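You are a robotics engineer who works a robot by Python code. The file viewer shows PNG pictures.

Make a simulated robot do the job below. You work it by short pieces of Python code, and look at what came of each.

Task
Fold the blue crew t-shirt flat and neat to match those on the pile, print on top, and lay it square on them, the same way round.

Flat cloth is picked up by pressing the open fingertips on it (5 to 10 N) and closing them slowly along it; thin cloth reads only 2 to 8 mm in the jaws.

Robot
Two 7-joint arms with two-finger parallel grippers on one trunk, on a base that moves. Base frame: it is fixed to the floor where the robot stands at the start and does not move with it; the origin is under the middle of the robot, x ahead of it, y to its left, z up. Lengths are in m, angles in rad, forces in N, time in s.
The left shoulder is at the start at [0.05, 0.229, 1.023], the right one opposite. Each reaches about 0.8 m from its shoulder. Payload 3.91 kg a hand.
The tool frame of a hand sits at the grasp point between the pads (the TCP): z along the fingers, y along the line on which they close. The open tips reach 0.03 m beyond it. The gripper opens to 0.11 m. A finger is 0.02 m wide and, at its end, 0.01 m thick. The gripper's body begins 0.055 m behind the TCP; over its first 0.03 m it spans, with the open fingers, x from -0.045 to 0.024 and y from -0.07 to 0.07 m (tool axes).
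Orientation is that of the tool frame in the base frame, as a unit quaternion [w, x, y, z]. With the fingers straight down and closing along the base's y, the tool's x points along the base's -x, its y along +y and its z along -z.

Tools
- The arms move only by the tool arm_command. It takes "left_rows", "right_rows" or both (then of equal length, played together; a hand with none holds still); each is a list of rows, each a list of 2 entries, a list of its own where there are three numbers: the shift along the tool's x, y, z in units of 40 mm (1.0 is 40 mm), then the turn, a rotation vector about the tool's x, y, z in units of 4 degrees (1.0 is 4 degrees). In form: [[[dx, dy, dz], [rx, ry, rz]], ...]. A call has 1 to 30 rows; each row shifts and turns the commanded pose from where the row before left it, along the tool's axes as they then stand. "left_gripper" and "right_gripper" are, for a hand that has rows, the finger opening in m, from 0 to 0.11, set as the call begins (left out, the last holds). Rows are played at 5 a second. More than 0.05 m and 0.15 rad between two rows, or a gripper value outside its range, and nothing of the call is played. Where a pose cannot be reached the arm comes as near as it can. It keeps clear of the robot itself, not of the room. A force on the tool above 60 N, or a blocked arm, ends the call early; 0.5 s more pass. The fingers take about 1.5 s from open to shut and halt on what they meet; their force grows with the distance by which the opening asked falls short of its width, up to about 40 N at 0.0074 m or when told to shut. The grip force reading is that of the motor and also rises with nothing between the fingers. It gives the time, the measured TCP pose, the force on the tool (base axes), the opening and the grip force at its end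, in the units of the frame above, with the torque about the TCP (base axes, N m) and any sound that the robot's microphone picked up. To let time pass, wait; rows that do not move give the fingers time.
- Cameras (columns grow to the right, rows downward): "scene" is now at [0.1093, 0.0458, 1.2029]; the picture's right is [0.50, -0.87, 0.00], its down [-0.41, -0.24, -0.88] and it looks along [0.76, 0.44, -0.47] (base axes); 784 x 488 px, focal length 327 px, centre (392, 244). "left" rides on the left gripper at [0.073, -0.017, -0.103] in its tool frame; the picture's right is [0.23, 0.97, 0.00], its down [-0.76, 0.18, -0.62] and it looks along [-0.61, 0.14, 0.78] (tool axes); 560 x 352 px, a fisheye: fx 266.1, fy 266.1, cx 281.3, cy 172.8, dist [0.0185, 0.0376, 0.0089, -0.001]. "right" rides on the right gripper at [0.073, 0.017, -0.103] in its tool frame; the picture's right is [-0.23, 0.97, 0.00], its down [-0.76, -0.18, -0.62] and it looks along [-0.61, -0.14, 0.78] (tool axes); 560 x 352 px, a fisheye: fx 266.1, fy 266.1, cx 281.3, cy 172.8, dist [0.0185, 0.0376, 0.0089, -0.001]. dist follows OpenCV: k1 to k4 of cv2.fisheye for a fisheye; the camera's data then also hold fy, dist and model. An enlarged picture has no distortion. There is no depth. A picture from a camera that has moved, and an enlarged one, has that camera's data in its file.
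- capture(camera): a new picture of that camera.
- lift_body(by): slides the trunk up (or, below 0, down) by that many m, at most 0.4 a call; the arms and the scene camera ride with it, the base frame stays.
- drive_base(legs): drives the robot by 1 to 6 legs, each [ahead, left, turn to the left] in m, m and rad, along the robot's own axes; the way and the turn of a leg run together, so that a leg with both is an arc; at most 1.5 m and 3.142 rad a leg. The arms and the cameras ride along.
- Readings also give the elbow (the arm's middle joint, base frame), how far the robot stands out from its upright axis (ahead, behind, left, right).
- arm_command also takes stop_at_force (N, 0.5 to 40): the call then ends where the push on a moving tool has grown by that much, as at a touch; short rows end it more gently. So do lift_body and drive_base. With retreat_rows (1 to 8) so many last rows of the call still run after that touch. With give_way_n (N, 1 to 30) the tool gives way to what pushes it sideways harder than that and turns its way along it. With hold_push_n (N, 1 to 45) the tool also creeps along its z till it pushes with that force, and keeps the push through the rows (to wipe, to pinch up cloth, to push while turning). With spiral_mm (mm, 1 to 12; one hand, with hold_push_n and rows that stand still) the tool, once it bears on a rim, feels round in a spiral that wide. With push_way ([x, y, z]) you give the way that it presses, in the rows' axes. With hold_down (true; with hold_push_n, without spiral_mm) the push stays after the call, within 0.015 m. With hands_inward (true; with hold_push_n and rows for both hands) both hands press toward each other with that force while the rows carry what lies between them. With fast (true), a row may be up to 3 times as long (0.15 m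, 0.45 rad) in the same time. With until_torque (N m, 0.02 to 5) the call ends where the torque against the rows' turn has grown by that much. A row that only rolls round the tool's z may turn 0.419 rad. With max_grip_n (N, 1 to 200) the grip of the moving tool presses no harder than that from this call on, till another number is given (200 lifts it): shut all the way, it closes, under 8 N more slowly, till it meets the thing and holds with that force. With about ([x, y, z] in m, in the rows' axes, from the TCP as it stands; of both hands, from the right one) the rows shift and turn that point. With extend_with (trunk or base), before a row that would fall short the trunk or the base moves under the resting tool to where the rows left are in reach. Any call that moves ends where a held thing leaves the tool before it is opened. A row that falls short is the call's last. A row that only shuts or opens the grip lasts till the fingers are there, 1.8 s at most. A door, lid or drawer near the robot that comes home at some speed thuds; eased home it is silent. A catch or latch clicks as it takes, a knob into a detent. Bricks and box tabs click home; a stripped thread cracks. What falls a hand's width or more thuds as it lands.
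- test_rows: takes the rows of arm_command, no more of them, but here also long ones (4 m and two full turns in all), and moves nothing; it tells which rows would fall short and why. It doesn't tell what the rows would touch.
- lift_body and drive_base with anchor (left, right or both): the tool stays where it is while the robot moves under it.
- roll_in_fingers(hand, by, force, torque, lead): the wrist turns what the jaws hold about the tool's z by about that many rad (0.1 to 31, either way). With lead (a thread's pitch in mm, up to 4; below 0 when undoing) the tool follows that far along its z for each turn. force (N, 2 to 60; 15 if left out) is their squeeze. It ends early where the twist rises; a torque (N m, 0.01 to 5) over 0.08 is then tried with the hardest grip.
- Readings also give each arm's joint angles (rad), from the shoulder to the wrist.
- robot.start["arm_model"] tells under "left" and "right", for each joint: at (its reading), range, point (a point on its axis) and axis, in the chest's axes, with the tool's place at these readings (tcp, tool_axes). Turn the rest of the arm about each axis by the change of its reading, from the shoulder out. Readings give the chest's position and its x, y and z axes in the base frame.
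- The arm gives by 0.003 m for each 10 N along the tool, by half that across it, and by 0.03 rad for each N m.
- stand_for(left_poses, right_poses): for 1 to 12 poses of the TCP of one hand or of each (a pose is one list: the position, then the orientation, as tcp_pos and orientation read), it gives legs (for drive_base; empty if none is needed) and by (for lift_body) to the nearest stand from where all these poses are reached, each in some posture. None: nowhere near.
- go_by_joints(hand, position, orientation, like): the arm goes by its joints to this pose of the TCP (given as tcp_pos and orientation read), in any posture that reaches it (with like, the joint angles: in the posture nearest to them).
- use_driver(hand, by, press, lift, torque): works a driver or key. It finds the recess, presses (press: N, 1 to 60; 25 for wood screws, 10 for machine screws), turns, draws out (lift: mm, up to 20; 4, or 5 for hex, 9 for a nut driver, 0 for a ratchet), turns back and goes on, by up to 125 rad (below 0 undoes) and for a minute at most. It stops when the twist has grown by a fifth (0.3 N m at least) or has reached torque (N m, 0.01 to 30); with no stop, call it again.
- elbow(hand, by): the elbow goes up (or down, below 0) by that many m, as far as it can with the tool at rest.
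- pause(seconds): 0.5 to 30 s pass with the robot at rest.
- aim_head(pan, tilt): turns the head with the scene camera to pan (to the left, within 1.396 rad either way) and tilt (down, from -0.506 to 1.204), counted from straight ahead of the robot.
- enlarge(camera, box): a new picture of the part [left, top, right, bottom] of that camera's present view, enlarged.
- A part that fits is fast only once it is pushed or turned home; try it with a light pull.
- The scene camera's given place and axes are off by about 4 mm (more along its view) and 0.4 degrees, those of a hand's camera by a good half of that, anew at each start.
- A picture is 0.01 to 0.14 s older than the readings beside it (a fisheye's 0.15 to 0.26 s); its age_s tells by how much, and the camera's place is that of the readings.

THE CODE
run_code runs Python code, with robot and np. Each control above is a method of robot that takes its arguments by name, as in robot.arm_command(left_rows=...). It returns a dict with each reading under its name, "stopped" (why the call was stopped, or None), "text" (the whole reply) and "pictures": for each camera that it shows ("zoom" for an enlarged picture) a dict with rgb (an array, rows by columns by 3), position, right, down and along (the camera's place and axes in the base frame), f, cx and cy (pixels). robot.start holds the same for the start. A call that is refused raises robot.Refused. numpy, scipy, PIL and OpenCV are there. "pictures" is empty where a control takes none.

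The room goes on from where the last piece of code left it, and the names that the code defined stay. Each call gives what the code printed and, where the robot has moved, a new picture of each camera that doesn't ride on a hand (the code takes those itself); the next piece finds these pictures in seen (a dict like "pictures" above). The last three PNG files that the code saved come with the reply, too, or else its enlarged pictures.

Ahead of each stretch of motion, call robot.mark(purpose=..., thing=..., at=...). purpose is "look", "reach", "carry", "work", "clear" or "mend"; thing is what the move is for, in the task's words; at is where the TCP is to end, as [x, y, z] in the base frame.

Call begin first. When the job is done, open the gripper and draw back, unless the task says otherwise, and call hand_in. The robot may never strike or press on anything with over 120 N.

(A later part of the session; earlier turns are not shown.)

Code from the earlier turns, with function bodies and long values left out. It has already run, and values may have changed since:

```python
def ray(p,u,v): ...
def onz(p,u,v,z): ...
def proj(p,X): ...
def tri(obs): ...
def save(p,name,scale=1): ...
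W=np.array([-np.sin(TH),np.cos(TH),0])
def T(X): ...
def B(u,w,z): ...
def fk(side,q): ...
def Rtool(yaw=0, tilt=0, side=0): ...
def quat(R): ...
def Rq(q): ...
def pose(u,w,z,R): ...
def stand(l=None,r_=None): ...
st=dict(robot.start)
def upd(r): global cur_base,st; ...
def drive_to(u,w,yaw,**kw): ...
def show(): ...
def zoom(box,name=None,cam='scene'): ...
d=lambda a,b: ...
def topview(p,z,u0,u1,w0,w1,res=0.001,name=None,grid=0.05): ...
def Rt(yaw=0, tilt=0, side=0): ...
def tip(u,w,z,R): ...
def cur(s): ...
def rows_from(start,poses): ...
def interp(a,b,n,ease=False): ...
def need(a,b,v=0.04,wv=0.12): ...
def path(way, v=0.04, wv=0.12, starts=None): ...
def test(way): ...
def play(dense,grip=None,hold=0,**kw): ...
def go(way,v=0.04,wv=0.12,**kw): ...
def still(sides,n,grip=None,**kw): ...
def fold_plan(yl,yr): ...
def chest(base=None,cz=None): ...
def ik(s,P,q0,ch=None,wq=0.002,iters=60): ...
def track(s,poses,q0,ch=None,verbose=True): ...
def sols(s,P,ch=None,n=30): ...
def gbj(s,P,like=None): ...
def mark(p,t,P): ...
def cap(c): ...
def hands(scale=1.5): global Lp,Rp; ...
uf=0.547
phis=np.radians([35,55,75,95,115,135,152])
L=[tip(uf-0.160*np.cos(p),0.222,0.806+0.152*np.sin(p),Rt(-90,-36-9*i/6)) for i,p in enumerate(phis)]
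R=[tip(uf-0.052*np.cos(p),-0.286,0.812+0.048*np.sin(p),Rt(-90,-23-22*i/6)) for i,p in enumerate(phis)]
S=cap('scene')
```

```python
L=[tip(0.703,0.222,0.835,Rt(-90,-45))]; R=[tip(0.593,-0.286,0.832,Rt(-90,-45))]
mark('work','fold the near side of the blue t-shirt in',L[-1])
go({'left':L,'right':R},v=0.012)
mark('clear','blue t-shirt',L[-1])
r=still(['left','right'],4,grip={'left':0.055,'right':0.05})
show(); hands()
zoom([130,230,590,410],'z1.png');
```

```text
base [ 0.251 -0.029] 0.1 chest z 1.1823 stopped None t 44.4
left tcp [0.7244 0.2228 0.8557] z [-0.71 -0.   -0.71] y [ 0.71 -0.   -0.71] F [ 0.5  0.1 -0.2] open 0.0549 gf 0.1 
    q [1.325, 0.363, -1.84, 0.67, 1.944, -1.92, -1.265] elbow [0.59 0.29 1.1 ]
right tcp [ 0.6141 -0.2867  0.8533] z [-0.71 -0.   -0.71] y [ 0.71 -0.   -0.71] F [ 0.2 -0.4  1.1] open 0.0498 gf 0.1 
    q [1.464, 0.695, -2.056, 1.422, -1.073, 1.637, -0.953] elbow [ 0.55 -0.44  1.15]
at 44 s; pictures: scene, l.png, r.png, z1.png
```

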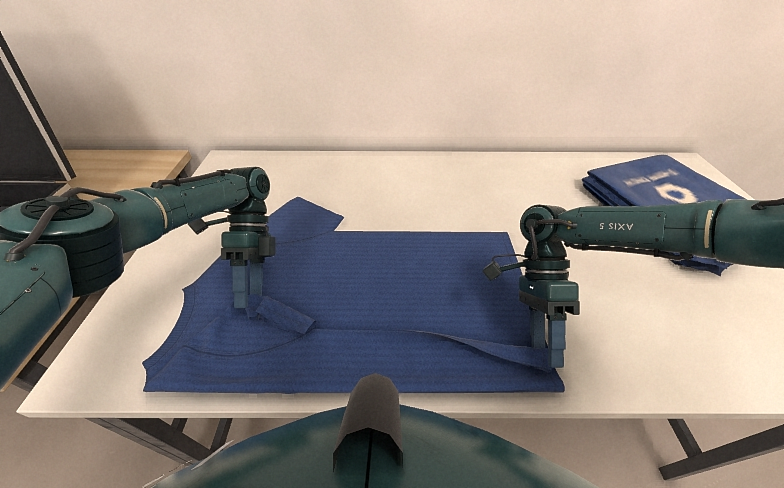

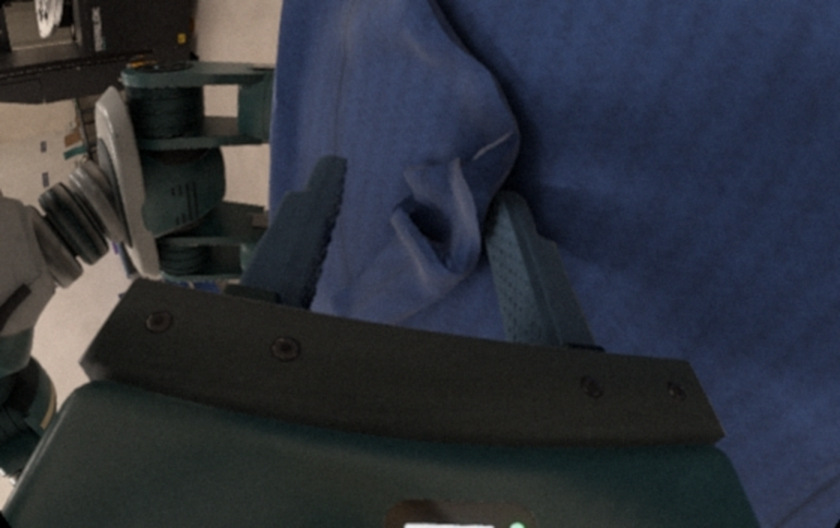

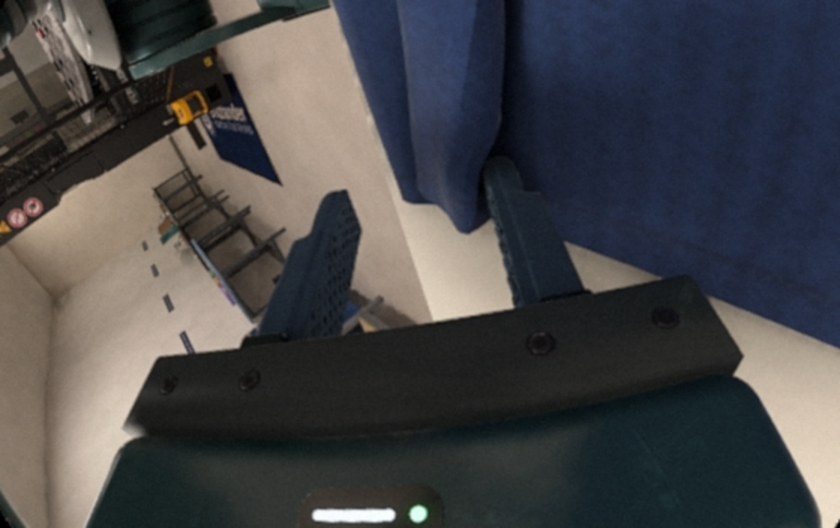

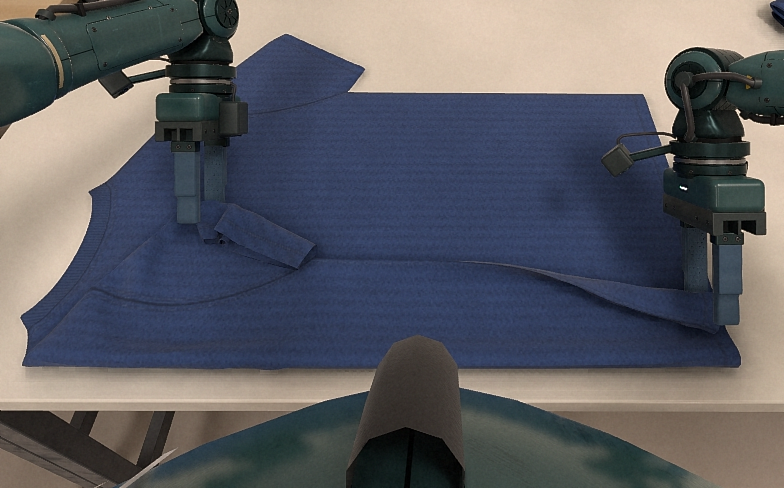

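```python
L=[tip(0.722,0.218,0.845,Rt(-90,-30)),tip(0.722,0.212,0.83,Rt(-90,0))]; R=[tip(0.612,-0.286,0.842,Rt(-90,-30)),tip(0.615,-0.282,0.83,Rt(-90,0))]
mark('clear','blue t-shirt',L[-1])
go({'left':L[:1],'right':R[:1]},v=0.012)
go({'left':L[1:],'right':R[1:]},v=0.012,grip={'left':0.11,'right':0.095})
show(); hands()
zoom([130,230,590,410],'z1.png');
```

```text
base [ 0.251 -0.029] 0.1 chest z 1.1806 stopped None t 47.1
left tcp [0.7226 0.2127 0.8592] z [-0. -0. -1.] y [ 1.  0. -0.] F [ 0.3  0.3 -0.3] open 0.11 gf 0.1 
    q [1.51, 0.822, -1.904, 1.663, 1.492, -1.199, -0.705] elbow [0.53 0.41 1.16]
right tcp [ 0.6158 -0.2822  0.8594] z [-0. -0. -1.] y [ 1.  0. -0.] F [ 0.4  0.4 -0.1] open 0.0946 gf 0.1 
    q [1.621, 1.023, -2.101, 2.091, -1.805, 1.141, -0.461] elbow [ 0.48 -0.51  1.18]
at 47 s; pictures: scene, l.png, r.png, z1.png
```

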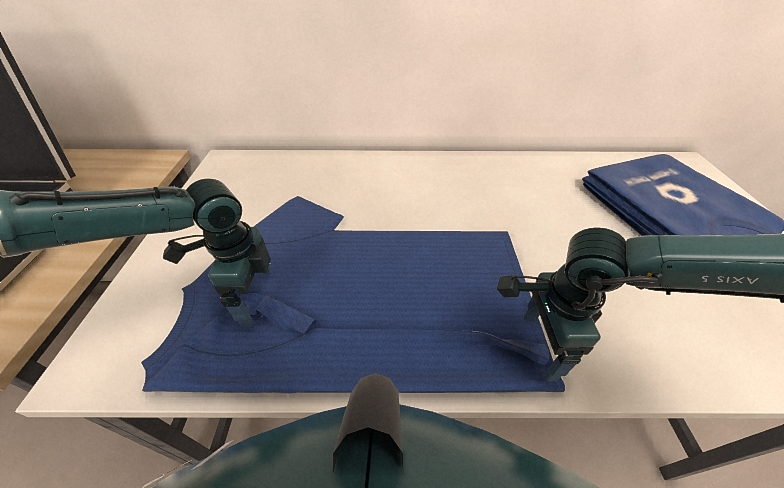

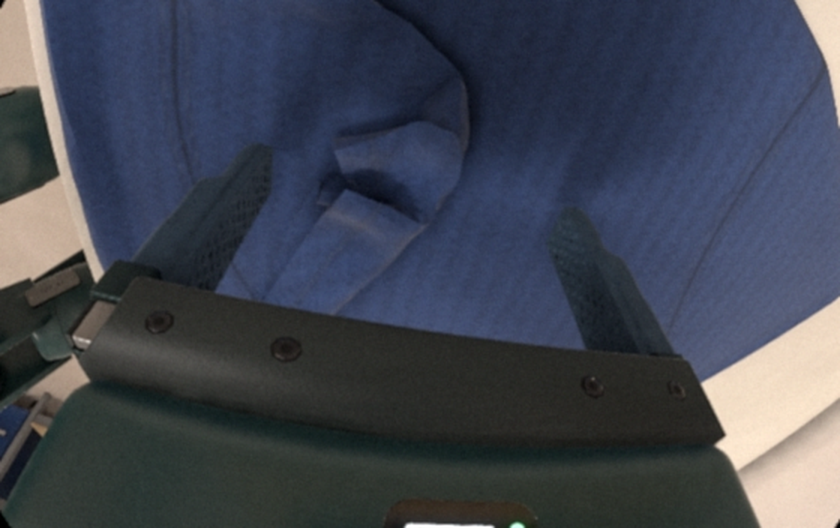

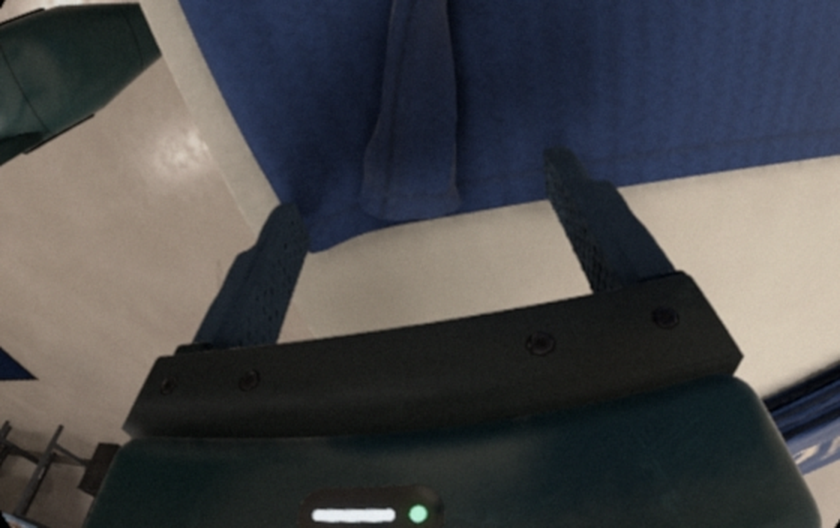

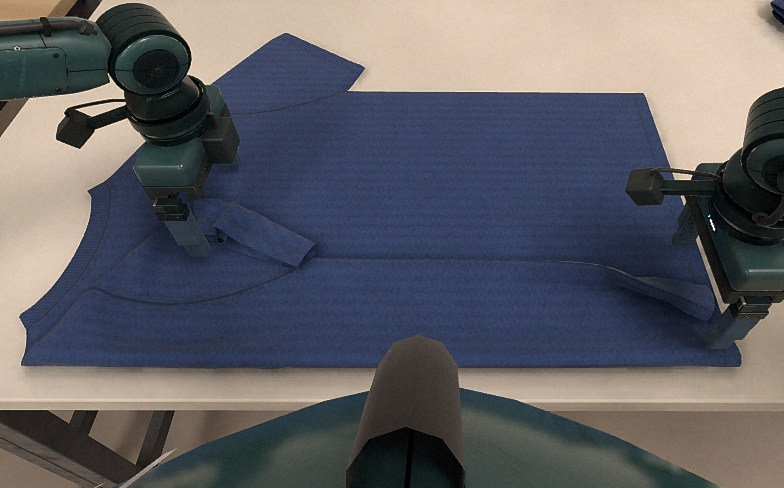

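```python
for v in [(320,200),(345,190),(337,140),(465,130),(425,228),(270,303),(335,315)]: print(v,T(onz(Lp,v[0]/1.5,v[1]/1.5,0.817)).round(3))
for v in [(362,205),(458,210),(390,10),(447,10)]: print(v,T(onz(Rp,v[0]/1.5,v[1]/1.5,0.817)).round(3))
Zc=zoom([130,230,590,410]); topview(Zc,0.813,0.52,0.85,-0.35,0.42,0.0007,'top.png');
```

```text
(320, 200) [0.682 0.195 0.817]
(345, 190) [0.692 0.202 0.817]
(337, 140) [0.686 0.223 0.817]
(465, 130) [0.733 0.238 0.817]
(425, 228) [0.729 0.191 0.817]
(270, 303) [0.659 0.125 0.817]
(335, 315) [0.695 0.125 0.817]
(362, 205) [ 0.588 -0.288  0.817]
(458, 210) [ 0.627 -0.3    0.817]
(390, 10) [ 0.62  -0.215  0.817]
(447, 10) [ 0.639 -0.22   0.817]
at 47 s; pictures: top.png
```

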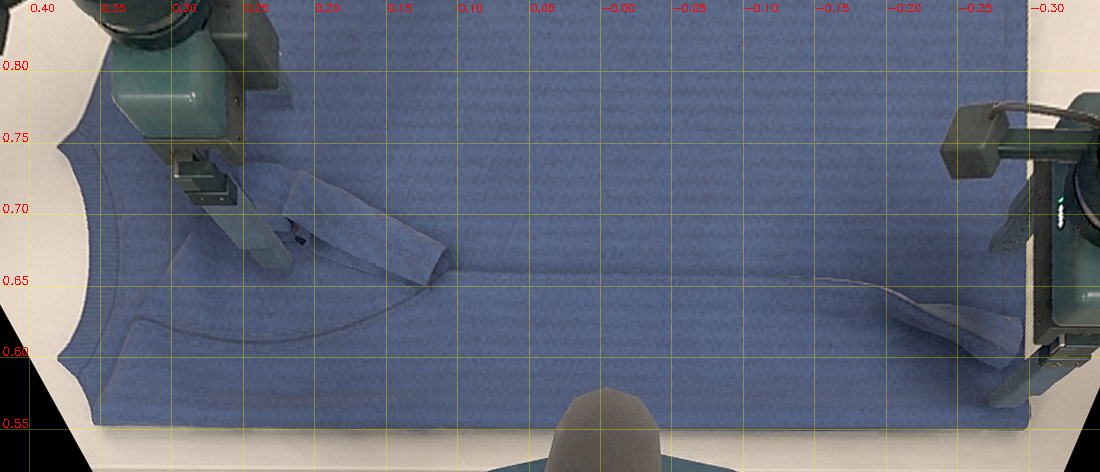

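```python
L=[tip(0.718,0.202,0.8135,Rt(-90)),tip(0.86,0.192,0.811,Rt(-90))]; R=[tip(0.620,-0.28,0.8135,Rt(-90)),tip(0.725,-0.28,0.810,Rt(-90))]
test({'left':L,'right':R})
mark('work','smooth the turned-back edges of the blue t-shirt',L[-1])
go({'left':L,'right':R},v=0.01)
show(); hands()
Zc=zoom([130,200,590,410],'z1.png')
```

```text
every row is in reach
base [ 0.251 -0.029] 0.1 chest z 1.1808 stopped None t 51.0
left tcp [0.8598 0.1908 0.8413] z [ 0.    0.01 -1.  ] y [ 1. -0.  0.] F [ 0.2 -0.3 -0.3] open 0.11 gf 0.1 
    q [1.389, 0.374, -1.78, 0.803, 1.635, -1.257, -1.133] elbow [0.59 0.29 1.12]
right tcp [ 0.7242 -0.2803  0.8414] z [-0.  0. -1.] y [ 1.  0. -0.] F [0.3 0.2 0.1] open 0.0946 gf 0.1 
    q [1.555, 0.791, -2.032, 1.623, -1.607, 1.098, -0.73] elbow [ 0.53 -0.47  1.17]
at 51 s; pictures: scene, l.png, r.png, z1.png
```

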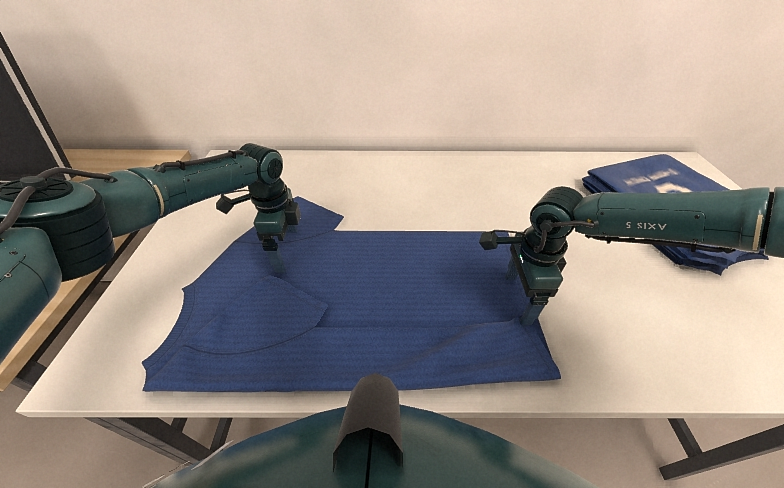

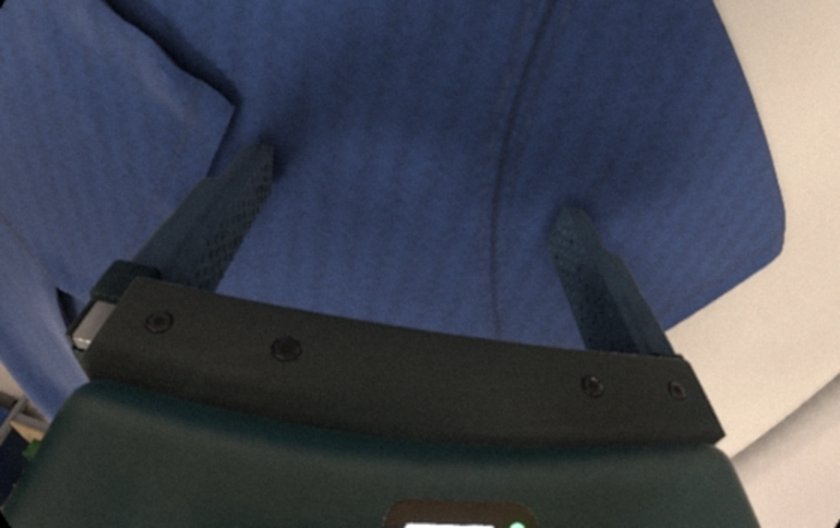

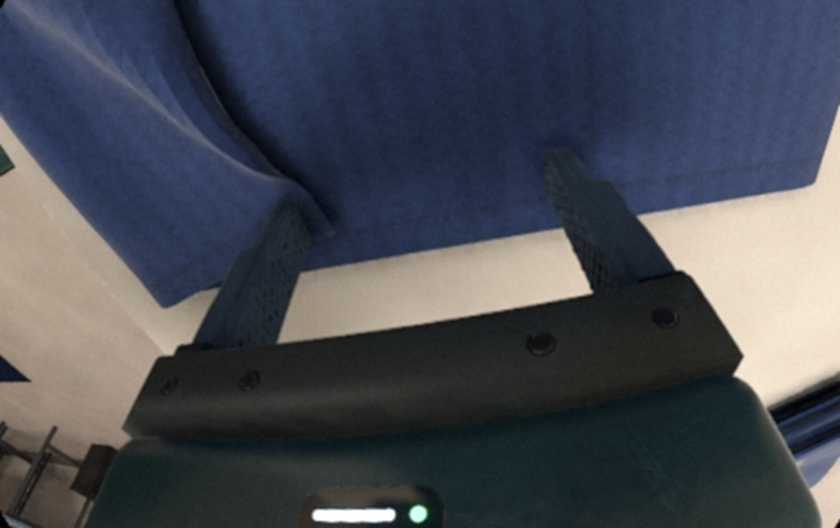

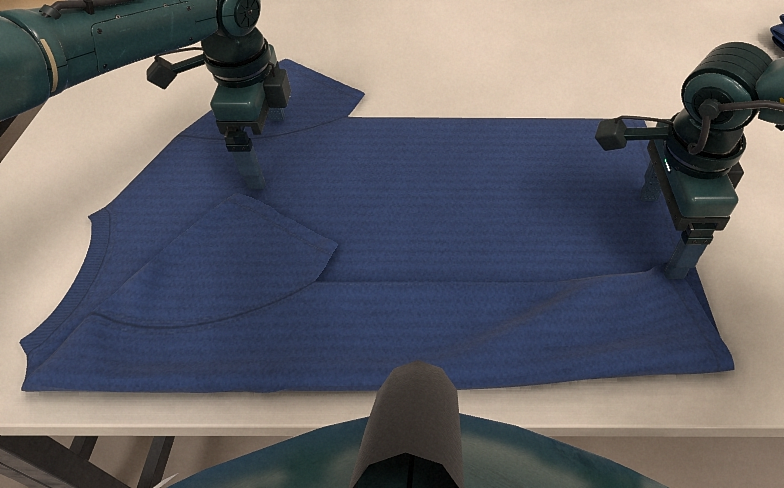

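```python
topview(Zc,0.807,0.50,0.95,-0.35,0.42,0.0007,'top.png');
topview(Rp,0.807,0.52,0.80,-0.35,-0.1,0.0004,'top2.png');
```

```text
at 51 s; pictures: top.png, top2.png
```

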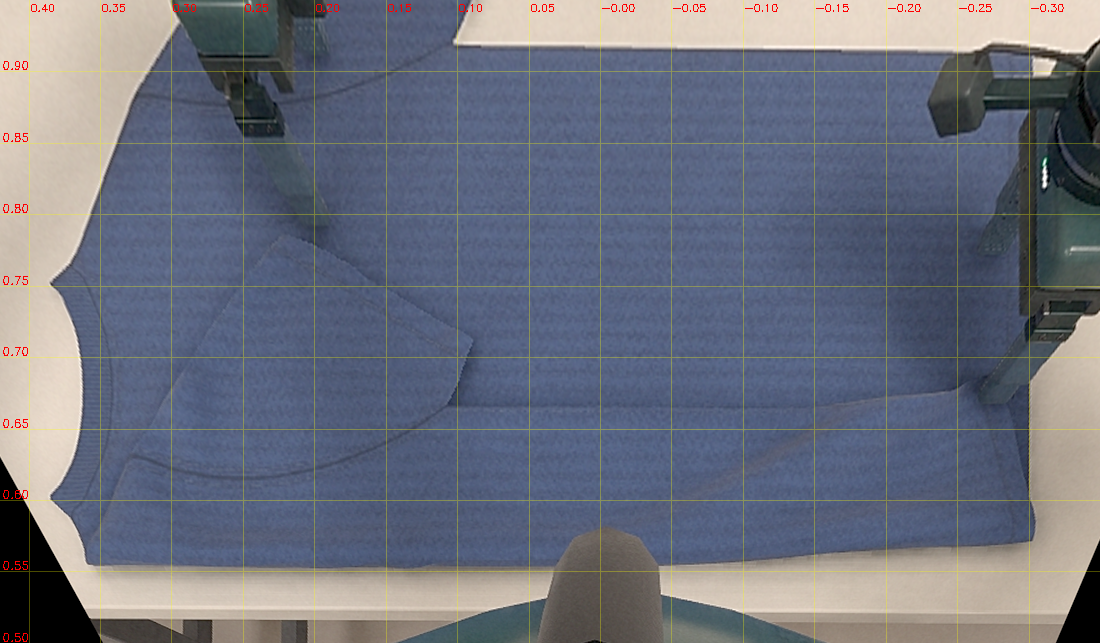

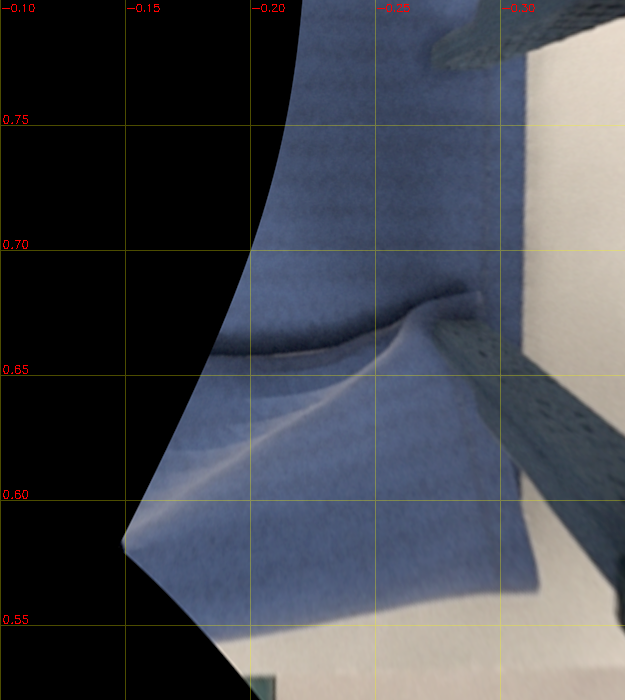

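```python
R=[tip(0.693,-0.287,0.8095,Rt(-90))]
mark('mend','hem corner of the blue t-shirt',R[-1])
go({'right':R},v=0.008)
Rp=cap('right'); topview(Rp,0.807,0.52,0.80,-0.35,-0.1,0.0004,'top2.png')
Zc=zoom([130,200,590,410],'z1.png')
topview(Zc,0.807,0.50,0.95,-0.35,0.42,0.0007,'top.png'); show()
```

```text
base [ 0.251 -0.029] 0.1 chest z 1.1808 stopped None t 52.2
left tcp [0.8596 0.1913 0.8411] z [ 0.  0. -1.] y [1. 0. 0.] F [ 0.3 -0.  -0.2] open 0.11 gf 0.1 
    q [1.389, 0.375, -1.78, 0.806, 1.634, -1.255, -1.129] elbow [0.59 0.29 1.12]
right tcp [ 0.6924 -0.2867  0.8393] z [ 0. -0. -1.] y [1. 0. 0.] F [ 0.3  0.5 -0.2] open 0.0946 gf 0.0 
    q [1.564, 0.866, -2.056, 1.759, -1.679, 1.093, -0.653] elbow [ 0.51 -0.48  1.17]
at 52 s; pictures: scene, top2.png, z1.png, top.png
```

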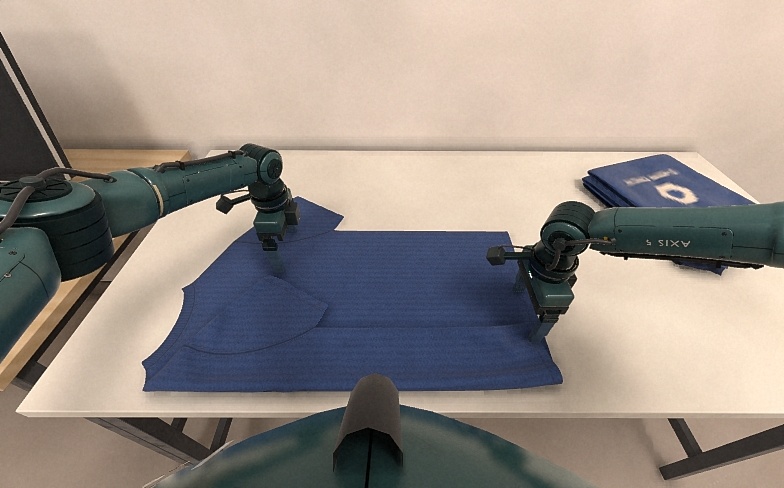

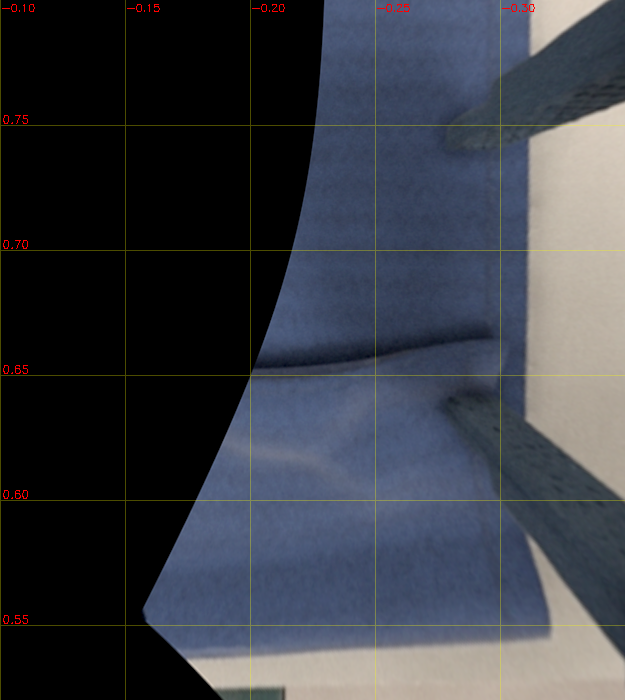

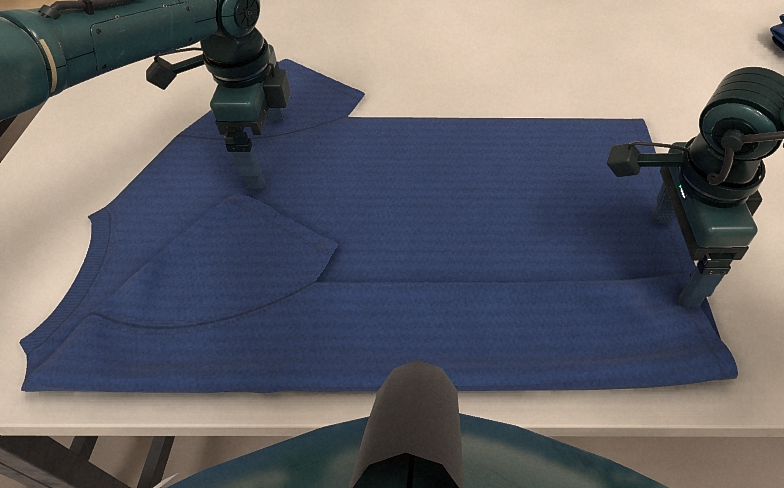

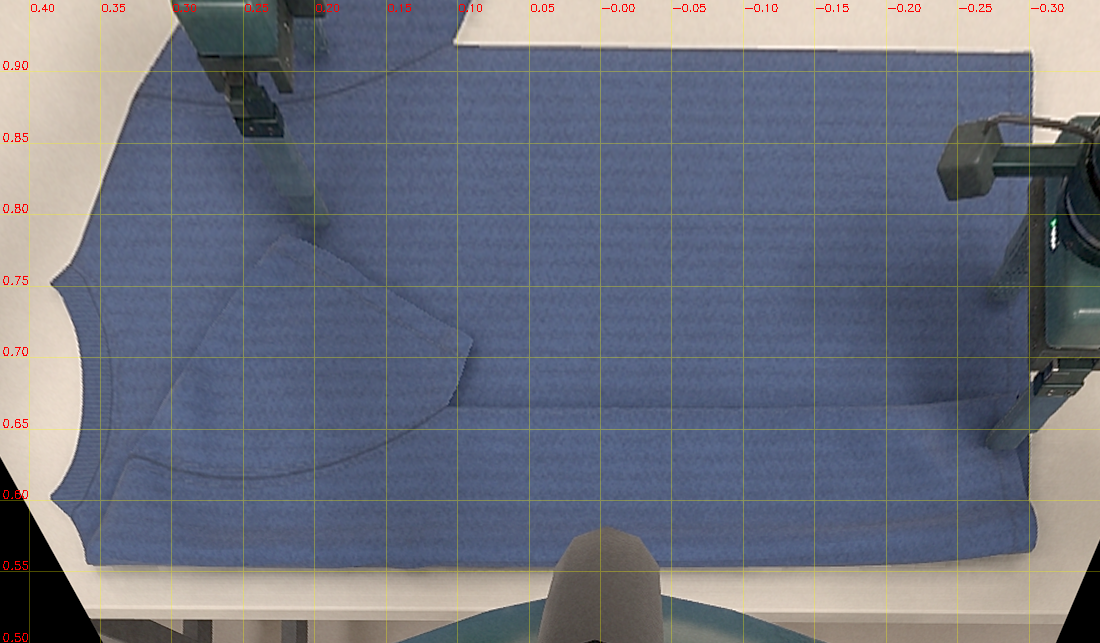

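```python
def handcam(s,P):
    # camera dict for a hand at pose P, from the present camera's mount
    p=cap(s); c=cur(s); q={k:v for k,v in p.items() if k!='rgb'}
    M=P[1]@c[1].T
    q['position']=P[0]+M@(p['position']-c[0])
    for k in('right','down','along'): q[k]=M@p[k]
    return q
def onw(p,u,v,w):
    o,d=ray(p,u,v); t=(w-o@W)/(d@W); return T(o+t*d)
c1=handcam('left',(B(0.7096,0.2209,0.8986),Rt(-90,-45)))
for n,v in {'white waist':(185,230),'hip front':(248,190),'link at table':(335,100),'link2':(315,240),'bellows':(115,200),'chest':(65,270)}.items():
    print(n,[onw(c1,v[0]/1.5,v[1]/1.5,w).round(3) for w in(-0.03,0.05)])
for uu in (0.96,0.98,1.0,1.01,1.02,1.03):
    print(uu,stand([pose(uu,0.215,0.835,Rt(-90))],[pose(0.89,-0.285,0.835,Rt(-90))]))
```

```text
white waist [array([ 0.324, -0.03 ,  0.881]), array([0.434, 0.05 , 0.907])]
hip front [array([ 0.271, -0.03 ,  0.763]), array([0.394, 0.05 , 0.818])]
link at table [array([-0.056, -0.03 ,  0.379]), array([0.148, 0.05 , 0.528])]
link2 [array([ 0.426, -0.03 ,  0.738]), array([0.511, 0.05 , 0.799])]
bellows [array([ 0.198, -0.03 ,  0.954]), array([0.34 , 0.05 , 0.961])]
chest [array([ 0.324, -0.03 ,  1.042]), array([0.435, 0.05 , 1.027])]
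0.96 (array([ 0.401, -0.029]), np.float64(0.1), -0.1)
0.98 (array([ 0.401, -0.029]), np.float64(0.1), -0.1)
1.0 (array([ 0.401, -0.029]), np.float64(0.1), -0.1)
1.01 (array([ 0.401, -0.029]), np.float64(0.1), -0.1)
1.02 (array([ 0.401, -0.029]), np.float64(0.1), -0.1)
1.03 (array([ 0.401, -0.029]), np.float64(0.1), -0.1)
at 52 s; pictures: scene
```

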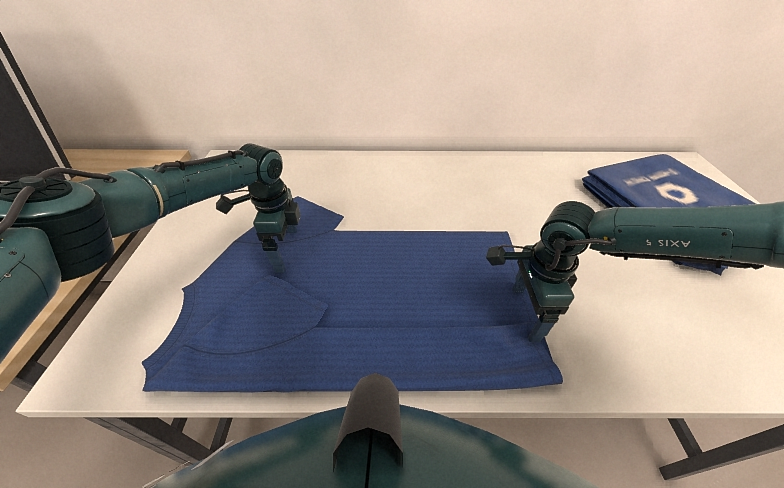

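```python
import time
def far_plan(uf=0.85,us=1.012,uh=0.893):
    L=[tip(us,0.213,0.83,Rt(-90)),tip(us,0.213,0.803,Rt(-90))]; R=[tip(uh,-0.286,0.83,Rt(-90)),tip(uh,-0.286,0.803,Rt(-90))]
    for i,p in enumerate(np.radians([20,50,80,110,140,165])):
        t=[8,18,28,36,42,45][i]
        L.append(tip(uf+0.135*np.cos(p),0.213,0.806+0.125*np.sin(p),Rt(-90,t))); R.append(tip(uf+0.035*np.cos(p),-0.286,0.82+0.03*np.sin(p),Rt(-90,t)))
    return {'left':L,'right':R}
pl=far_plan()
for b in [(0.35,-0.03,-12),(0.36,-0.05,-12),(0.36,-0.09,-15),(0.35,-0.03,-20),(0.38,-0.03,0)]:
  for cz in (1.18,1.12):
    ch=chest(b,cz); print(b,cz,[ (np.round(track(s,pl[s],st[s+'_joint angles'],ch,False)[:2],3)) for s in pl])
```

```text
(0.35, -0.03, -12) 1.18 [array([0.045, 0.   ]), array([0.004, 0.   ])]
(0.35, -0.03, -12) 1.12 [array([0.111, 0.   ]), array([0.   , 0.145])]
(0.36, -0.05, -12) 1.18 [array([0.053, 0.   ]), array([0.016, 0.   ])]
(0.36, -0.05, -12) 1.12 [array([0.123, 0.   ]), array([0.   , 0.113])]
(0.36, -0.09, -15) 1.18 [array([0.037, 0.   ]), array([0.01, 0.  ])]
(0.36, -0.09, -15) 1.12 [array([0.104, 0.   ]), array([0.   , 0.127])]
(0.35, -0.03, -20) 1.18 [array([0.082, 0.   ]), array([0.   , 0.049])]
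(0.35, -0.03, -20) 1.12 [array([0.168, 0.   ]), array([0.   , 0.199])]
(0.38, -0.03, 0) 1.18 [array([0.023, 0.   ]), array([0.06, 0.  ])]
(0.38, -0.03, 0) 1.12 [array([0.081, 0.   ]), array([0.   , 0.003])]
at 52 s; pictures: none, as the robot has not moved
```

```python
ch=chest((0.35,-0.03,-12),1.18)
for s in pl: track(s,pl[s],st[s+'_joint angles'],ch)
```

```text
l [ 1.33  0.63 -1.56  0.76  1.53 -1.34 -1.22] err 0.0000 margin 0.66 elbow [0.73 0.29 1.12]
l [ 1.25  0.59 -1.45  0.69  1.44 -1.33 -1.26] err 0.0000 margin 0.66 elbow [0.73 0.28 1.1 ]
l [ 1.25  0.89 -1.42  1.28  1.32 -1.3  -0.95] err 0.0000 margin 0.70 elbow [0.69 0.36 1.12]
l [ 1.25  1.11 -1.38  1.72  1.18 -1.29 -0.72] err 0.0000 margin 0.72 elbow [0.65 0.42 1.14]
l [ 1.18  1.33 -1.34  2.13  0.98 -1.25 -0.48] err 0.0000 margin 0.38 elbow [0.59 0.46 1.15]
l [ 1.    1.51 -1.34  2.46  0.66 -1.19 -0.21] err 0.0000 margin 0.06 elbow [0.55 0.48 1.16]
l [ 0.69  1.56 -1.43  2.51  0.12 -1.18  0.09] err 0.0451 margin 0.00 elbow [0.53 0.48 1.16]
l [ 0.42  1.46 -1.46  2.51 -0.26 -1.23  0.26] err 0.0086 margin 0.00 elbow [0.53 0.48 1.13]
r [ 1.42  0.31 -1.75  0.98 -1.56  1.3  -1.1 ] err 0.0000 margin 0.71 elbow [ 0.63 -0.4   1.13]
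r [ 1.34  0.29 -1.69  0.92 -1.64  1.29 -1.12] err 0.0000 margin 0.69 elbow [ 0.62 -0.39  1.11]
r [ 1.37  0.45 -1.68  1.25 -1.77  1.22 -0.93] err 0.0000 margin 0.79 elbow [ 0.6  -0.44  1.12]
r [ 1.37  0.58 -1.68  1.51 -1.97  1.12 -0.74] err 0.0000 margin 0.89 elbow [ 0.58 -0.47  1.12]
r [ 1.32  0.7  -1.67  1.74 -2.23  1.05 -0.55] err 0.0000 margin 0.63 elbow [ 0.55 -0.5   1.12]
r [ 1.21  0.79 -1.63  1.89 -2.5   1.03 -0.41] err 0.0000 margin 0.36 elbow [ 0.52 -0.51  1.1 ]
r [ 1.06  0.84 -1.56  1.97 -2.74  1.03 -0.33] err 0.0000 margin 0.12 elbow [ 0.5  -0.52  1.07]
r [ 0.92  0.85 -1.47  1.98 -2.86  1.01 -0.33] err 0.0041 margin 0.00 elbow [ 0.48 -0.52  1.05]
at 52 s; pictures: none, as the robot has not moved
```

```python
PL=tip(1.008,0.213,0.835,Rt(-90)); PR=tip(0.888,-0.286,0.835,Rt(-90))
mark('reach','far sleeve and hem corner of the blue t-shirt',PL)
go({'left':[tip(0.862,0.195,0.825,Rt(-90)),tip(0.86,0.30,0.87,Rt(-80))],'right':[tip(0.689,-0.287,0.825,Rt(-90)),tip(0.78,-0.23,0.87,Rt(-80))]},v=0.03)
drive_to(0.35,-0.03,-12)
show()
go({'left':[PL],'right':[PR]},v=0.03,grip={'left':0.045,'right':0.042})
show(); hands()
S=cap('scene'); topview(S,0.805,0.48,1.15,-0.4,0.5,0.001,'top.png');
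```

```text
base [ 0.35  -0.031] -12.3 chest z 1.1818 stopped None t 55.1
left tcp [1.0152 0.1635 0.8997] z [-0. -0. -1.] y [ 1.   -0.04 -0.  ] F [ 0.4 -0.2 -0.7] open 0.11 gf 0.0 
    q [1.482, 0.576, -1.756, 0.82, 1.679, -1.351, -1.164] elbow [0.74 0.27 1.15]
right tcp [ 0.826  -0.3382  0.8997] z [-0.  0. -1.] y [ 1.   -0.04 -0.  ] F [ 0.5  0.3 -0.2] open 0.0946 gf 0.1 
    q [1.623, 0.599, -1.953, 1.421, -1.47, 1.229, -0.946] elbow [ 0.58 -0.48  1.19]
base [ 0.35  -0.031] -12.3 chest z 1.1819 stopped None t 56.2
left tcp [1.0081 0.2136 0.8652] z [-0. -0. -1.] y [ 1.  0. -0.] F [ 0.3 -0.  -0.1] open 0.0454 gf 0.0 
    q [1.408, 0.661, -1.74, 0.819, 1.665, -1.288, -1.203] elbow [0.73 0.3  1.14]
right tcp [ 0.8876 -0.2854  0.8652] z [ 0.  0. -1.] y [ 1. -0.  0.] F [0.6 0.4 0. ] open 0.042 gf 0.2 
    q [1.501, 0.305, -1.913, 1.026, -1.436, 1.225, -1.073] elbow [ 0.63 -0.4   1.15]
at 56 s; pictures: scene, l.png, r.png, top.png
```

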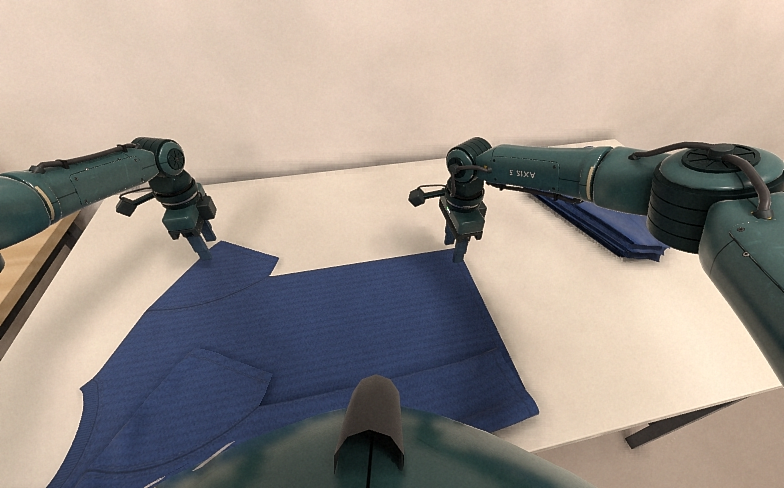

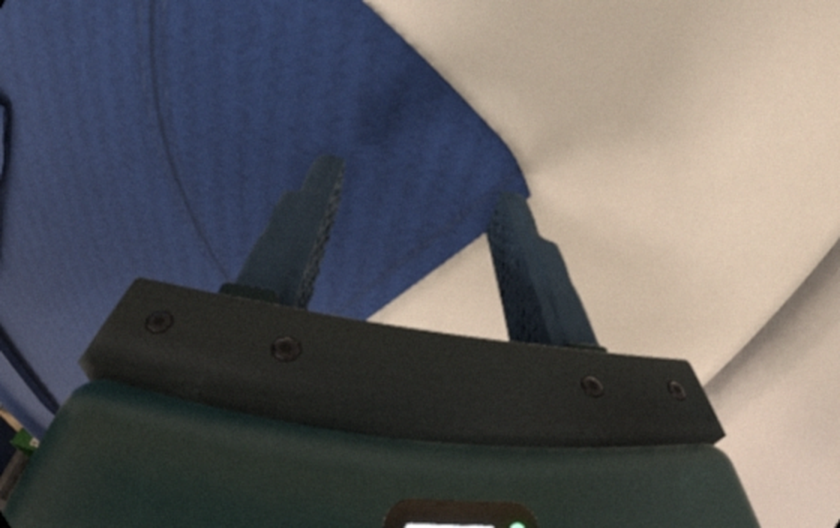

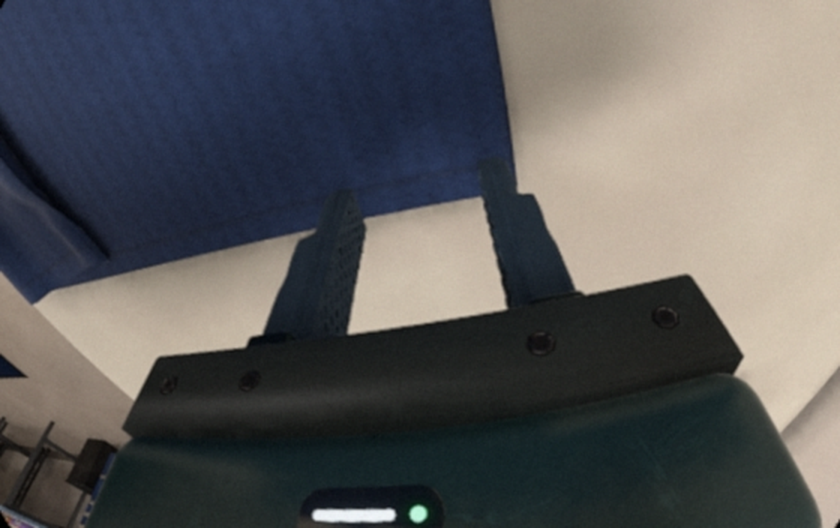

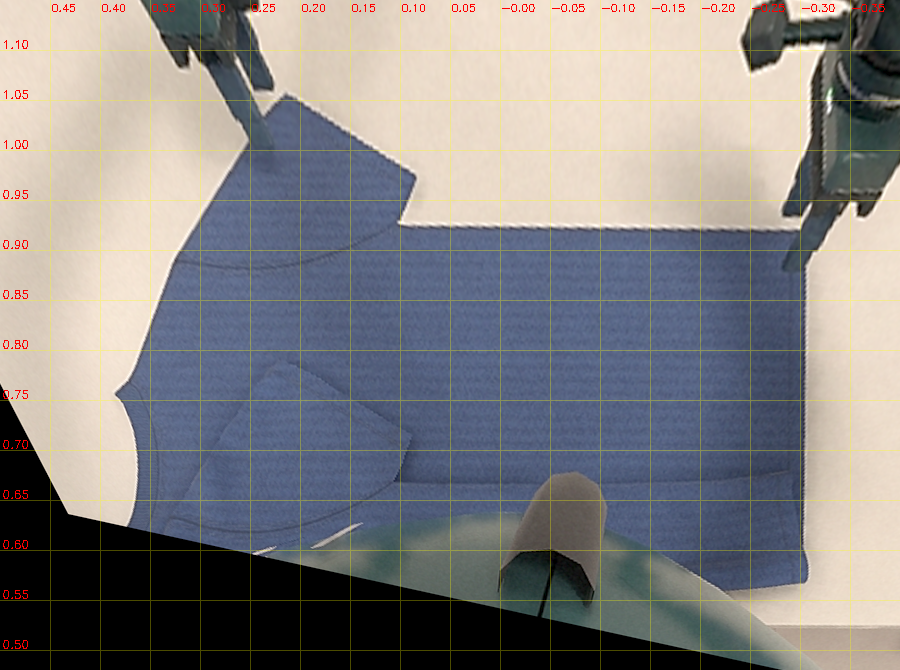

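```python
print('tip',T(onz(Lp,530/1.5,196/1.5,0.805)).round(4),'kink',T(onz(Lp,516/1.5,158/1.5,0.805)).round(4),'open',T(onz(Lp,370/1.5,319/1.5,0.805)).round(4))
print('corner',T(onz(Rp,517/1.5,190/1.5,0.804)).round(4),'side',T(onz(Rp,490/1.5,2/1.5,0.804)).round(4),'hem',T(onz(Rp,370/1.5,216/1.5,0.804)).round(4),'near corner',T(onz(Rp,35/1.5,302/1.5,0.808)).round(4))
```

```text
tip [1.0614 0.2093 0.805 ] kink [1.0479 0.2261 0.805 ] open [1.0004 0.1082 0.805 ]
corner [ 0.9283 -0.3101  0.804 ] side [ 0.9288 -0.2244  0.804 ] hem [ 0.8564 -0.3086  0.804 ] near corner [ 0.5652 -0.3096  0.808 ]
at 56 s; pictures: none, as the robot has not moved
```

```python
def pinch(way,steps,push=7,last=5):
    sides=list(way)
    go(way,v=0.012)
    still(sides,5,hold_push_n=push); show()
    for g in steps: still(sides,1,grip={s:g for s in sides},hold_push_n=push)
    still(sides,2,grip={s:0.0 for s in sides},hold_push_n=last)
PL=tip(1.016,0.212,0.808,Rt(-90)); PR=tip(0.897,-0.29,0.807,Rt(-90))
mark('reach','far sleeve and hem corner of the blue t-shirt',PL)
pinch({'left':[PL],'right':[PR]},[0.029,0.015])
show(); hands()
S=cap('scene'); topview(S,0.805,0.48,1.15,-0.4,0.5,0.001,'top.png');
```

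```text
base [ 0.35  -0.031] -12.3 chest z 1.1818 stopped None t 58.6
left tcp [1.0165 0.2117 0.8352] z [ 0. -0. -1.] y [1. 0. 0.] F [-0.7 -0.   6.1] open 0.0454 gf 0.5 
    q [1.337, 0.571, -1.714, 0.642, 1.672, -1.253, -1.286] elbow [0.74 0.27 1.12]
right tcp [ 0.8975 -0.291   0.8332] z [ 0.  0. -1.] y [ 1. -0.  0.] F [-0.4 -0.2  7.4] open 0.042 gf 0.0 
    q [1.424, 0.246, -1.909, 0.874, -1.438, 1.19, -1.154] elbow [ 0.63 -0.39  1.13]
base [ 0.35  -0.031] -12.3 chest z 1.1818 stopped None t 66.0
left tcp [1.0161 0.2115 0.8352] z [ 0. -0. -1.] y [ 1. -0.  0.] F [-0.8  0.2  4.7] open 0.0048 gf 8.1 
    q [1.337, 0.576, -1.707, 0.654, 1.662, -1.251, -1.281] elbow [0.74 0.27 1.12]
right tcp [ 0.8978 -0.2903  0.8334] z [ 0.01  0.   -1.  ] y [ 1.   -0.    0.01] F [-0.5 -0.1  4.9] open 0.0045 gf 23.5 
    q [1.424, 0.248, -1.908, 0.876, -1.438, 1.19, -1.152] elbow [ 0.63 -0.39  1.13]
at 66 s; pictures: scene, l.png, r.png, top.png
```

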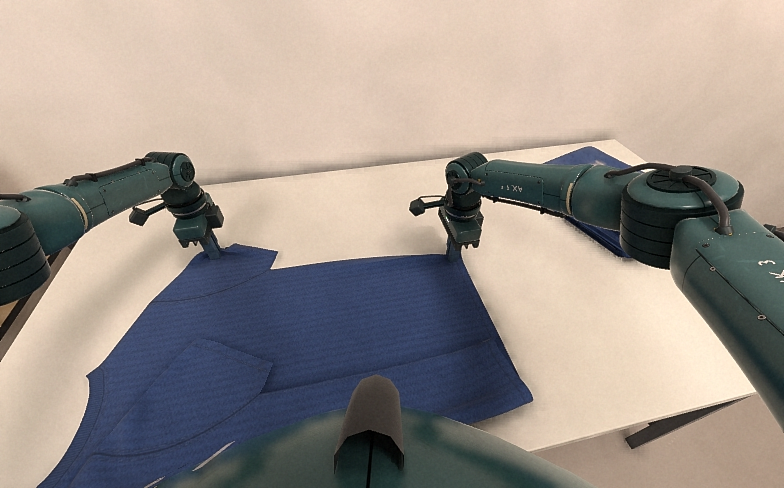

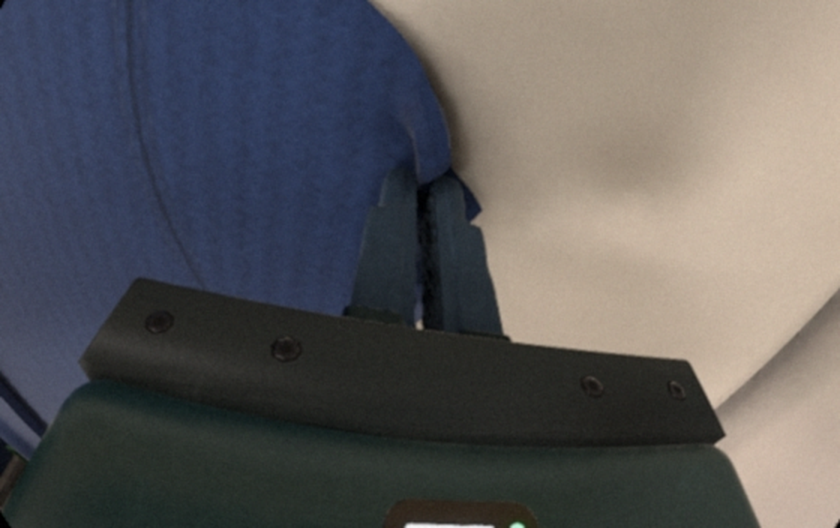

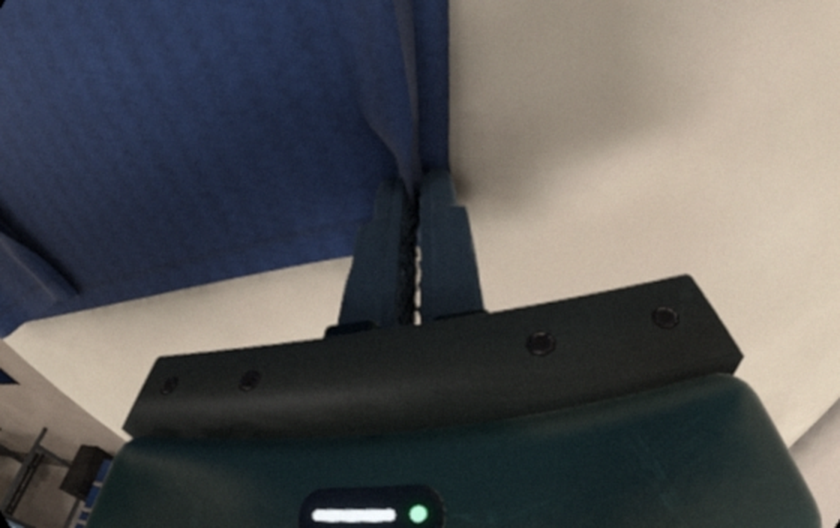

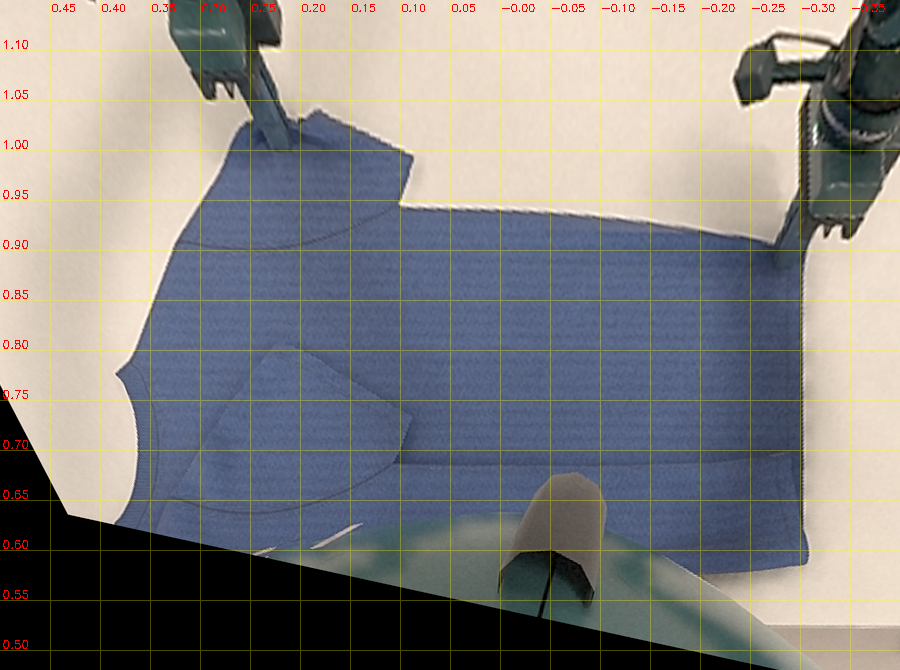

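```python
uf=0.86
L=[];R=[]
for p,t in zip(np.radians([14,35,55,75,95,115,135,152]),[3,8,13,17,21,24,26,27]):
    L.append(tip(uf+0.146*np.cos(p),0.212,0.806+0.134*np.sin(p),Rt(-90,t))); R.append(tip(uf+0.036*np.cos(p),-0.29,0.812+0.034*np.sin(p),Rt(-90,t)))
r=test({'left':L,'right':R})
if 'every row' in r['text']:
    mark('work','fold the far side of the blue t-shirt in',L[-1])
    go({'left':L,'right':R},v=0.025)
    show(); hands()
    S=cap('scene'); topview(S,0.808,0.48,1.15,-0.4,0.5,0.001,'top.png');
```

```text
left hand would fall short: row 8 (row 8: joint 4 at its end (1 is at the shoulder); short by 0.021 m and 0.017 rad; the last pose is in reach with the trunk moved by 0.05 m; with extend_with the robot looks for a place from which the rows are in reach)
at 66 s; pictures: scene
```

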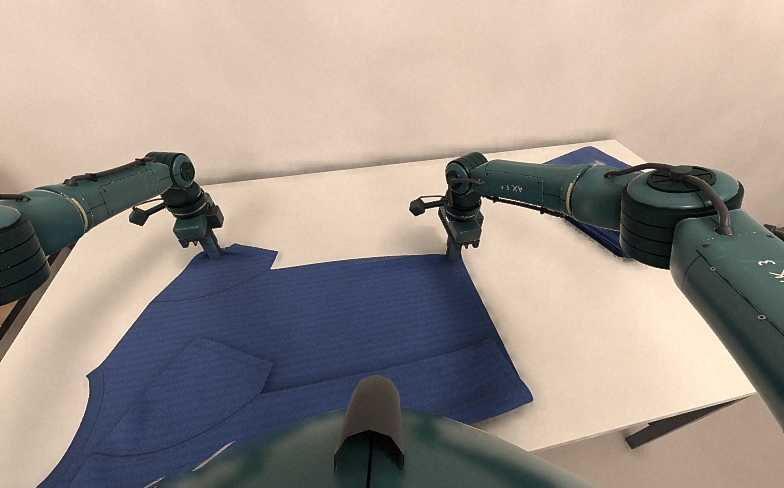

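```python
L=[];R=[]
for p,t in zip(np.radians([14,35,55,75,95,115,135,152]),[4,12,20,27,33,38,42,45]):
    L.append(tip(uf+0.146*np.cos(p),0.212,0.806+0.134*np.sin(p),Rt(-90,t))); R.append(tip(uf+0.036*np.cos(p),-0.29,0.812+0.034*np.sin(p),Rt(-90,t)))
mark('work','fold the far side of the blue t-shirt in',L[-1])
go({'left':L[:5],'right':R[:5]},v=0.025)
drive_to(0.24,-0.03,0,anchor='both'); show()
r=test({'left':L[5:],'right':R[5:]})
if 'every row' in r['text']:
    go({'left':L[5:],'right':R[5:]},v=0.025)
show(); hands()
S=cap('scene'); topview(S,0.808,0.48,1.15,-0.4,0.5,0.001,'top.png');
```

```text
base [ 0.24  -0.034] 0.2 chest z 1.1821 stopped None t 72.5
left tcp [0.8317 0.2127 0.9614] z [ 0.54  0.01 -0.84] y [ 0.84 -0.    0.54] F [ 0.3 -0.3 -0.3] open 0.0048 gf 8.0 
    q [1.552, 0.831, -1.733, 1.656, 1.056, -1.042, -0.571] elbow [0.51 0.41 1.17]
right tcp [ 0.8415 -0.2894  0.8675] z [ 0.54  0.   -0.84] y [0.84 0.   0.54] F [-0.3  0.3 -1. ] open 0.0039 gf 39.8 
    q [1.569, 0.74, -2.075, 1.499, -2.124, 0.719, -0.442] elbow [ 0.53 -0.46  1.17]
every row is in reach
base [ 0.24  -0.034] 0.2 chest z 1.1816 stopped None t 75.4
left tcp [0.7091 0.2118 0.89  ] z [ 0.71  0.   -0.7 ] y [ 0.7  -0.    0.71] F [ 0.5 -0.2  0.1] open 0.0045 gf 7.2 
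    q [1.297, 1.073, -1.838, 2.152, 0.311, -1.049, -0.031] elbow [0.45 0.46 1.13]
right tcp [ 0.8069 -0.2901  0.849 ] z [ 0.71  0.   -0.71] y [0.71 0.   0.71] F [-0.2 -0.  -1.8] open 0.0036 gf 40.1 
    q [1.412, 0.869, -2.005, 1.712, -2.731, 0.759, -0.019] elbow [ 0.5  -0.48  1.14]
at 76 s; pictures: scene, l.png, r.png, top.png
```

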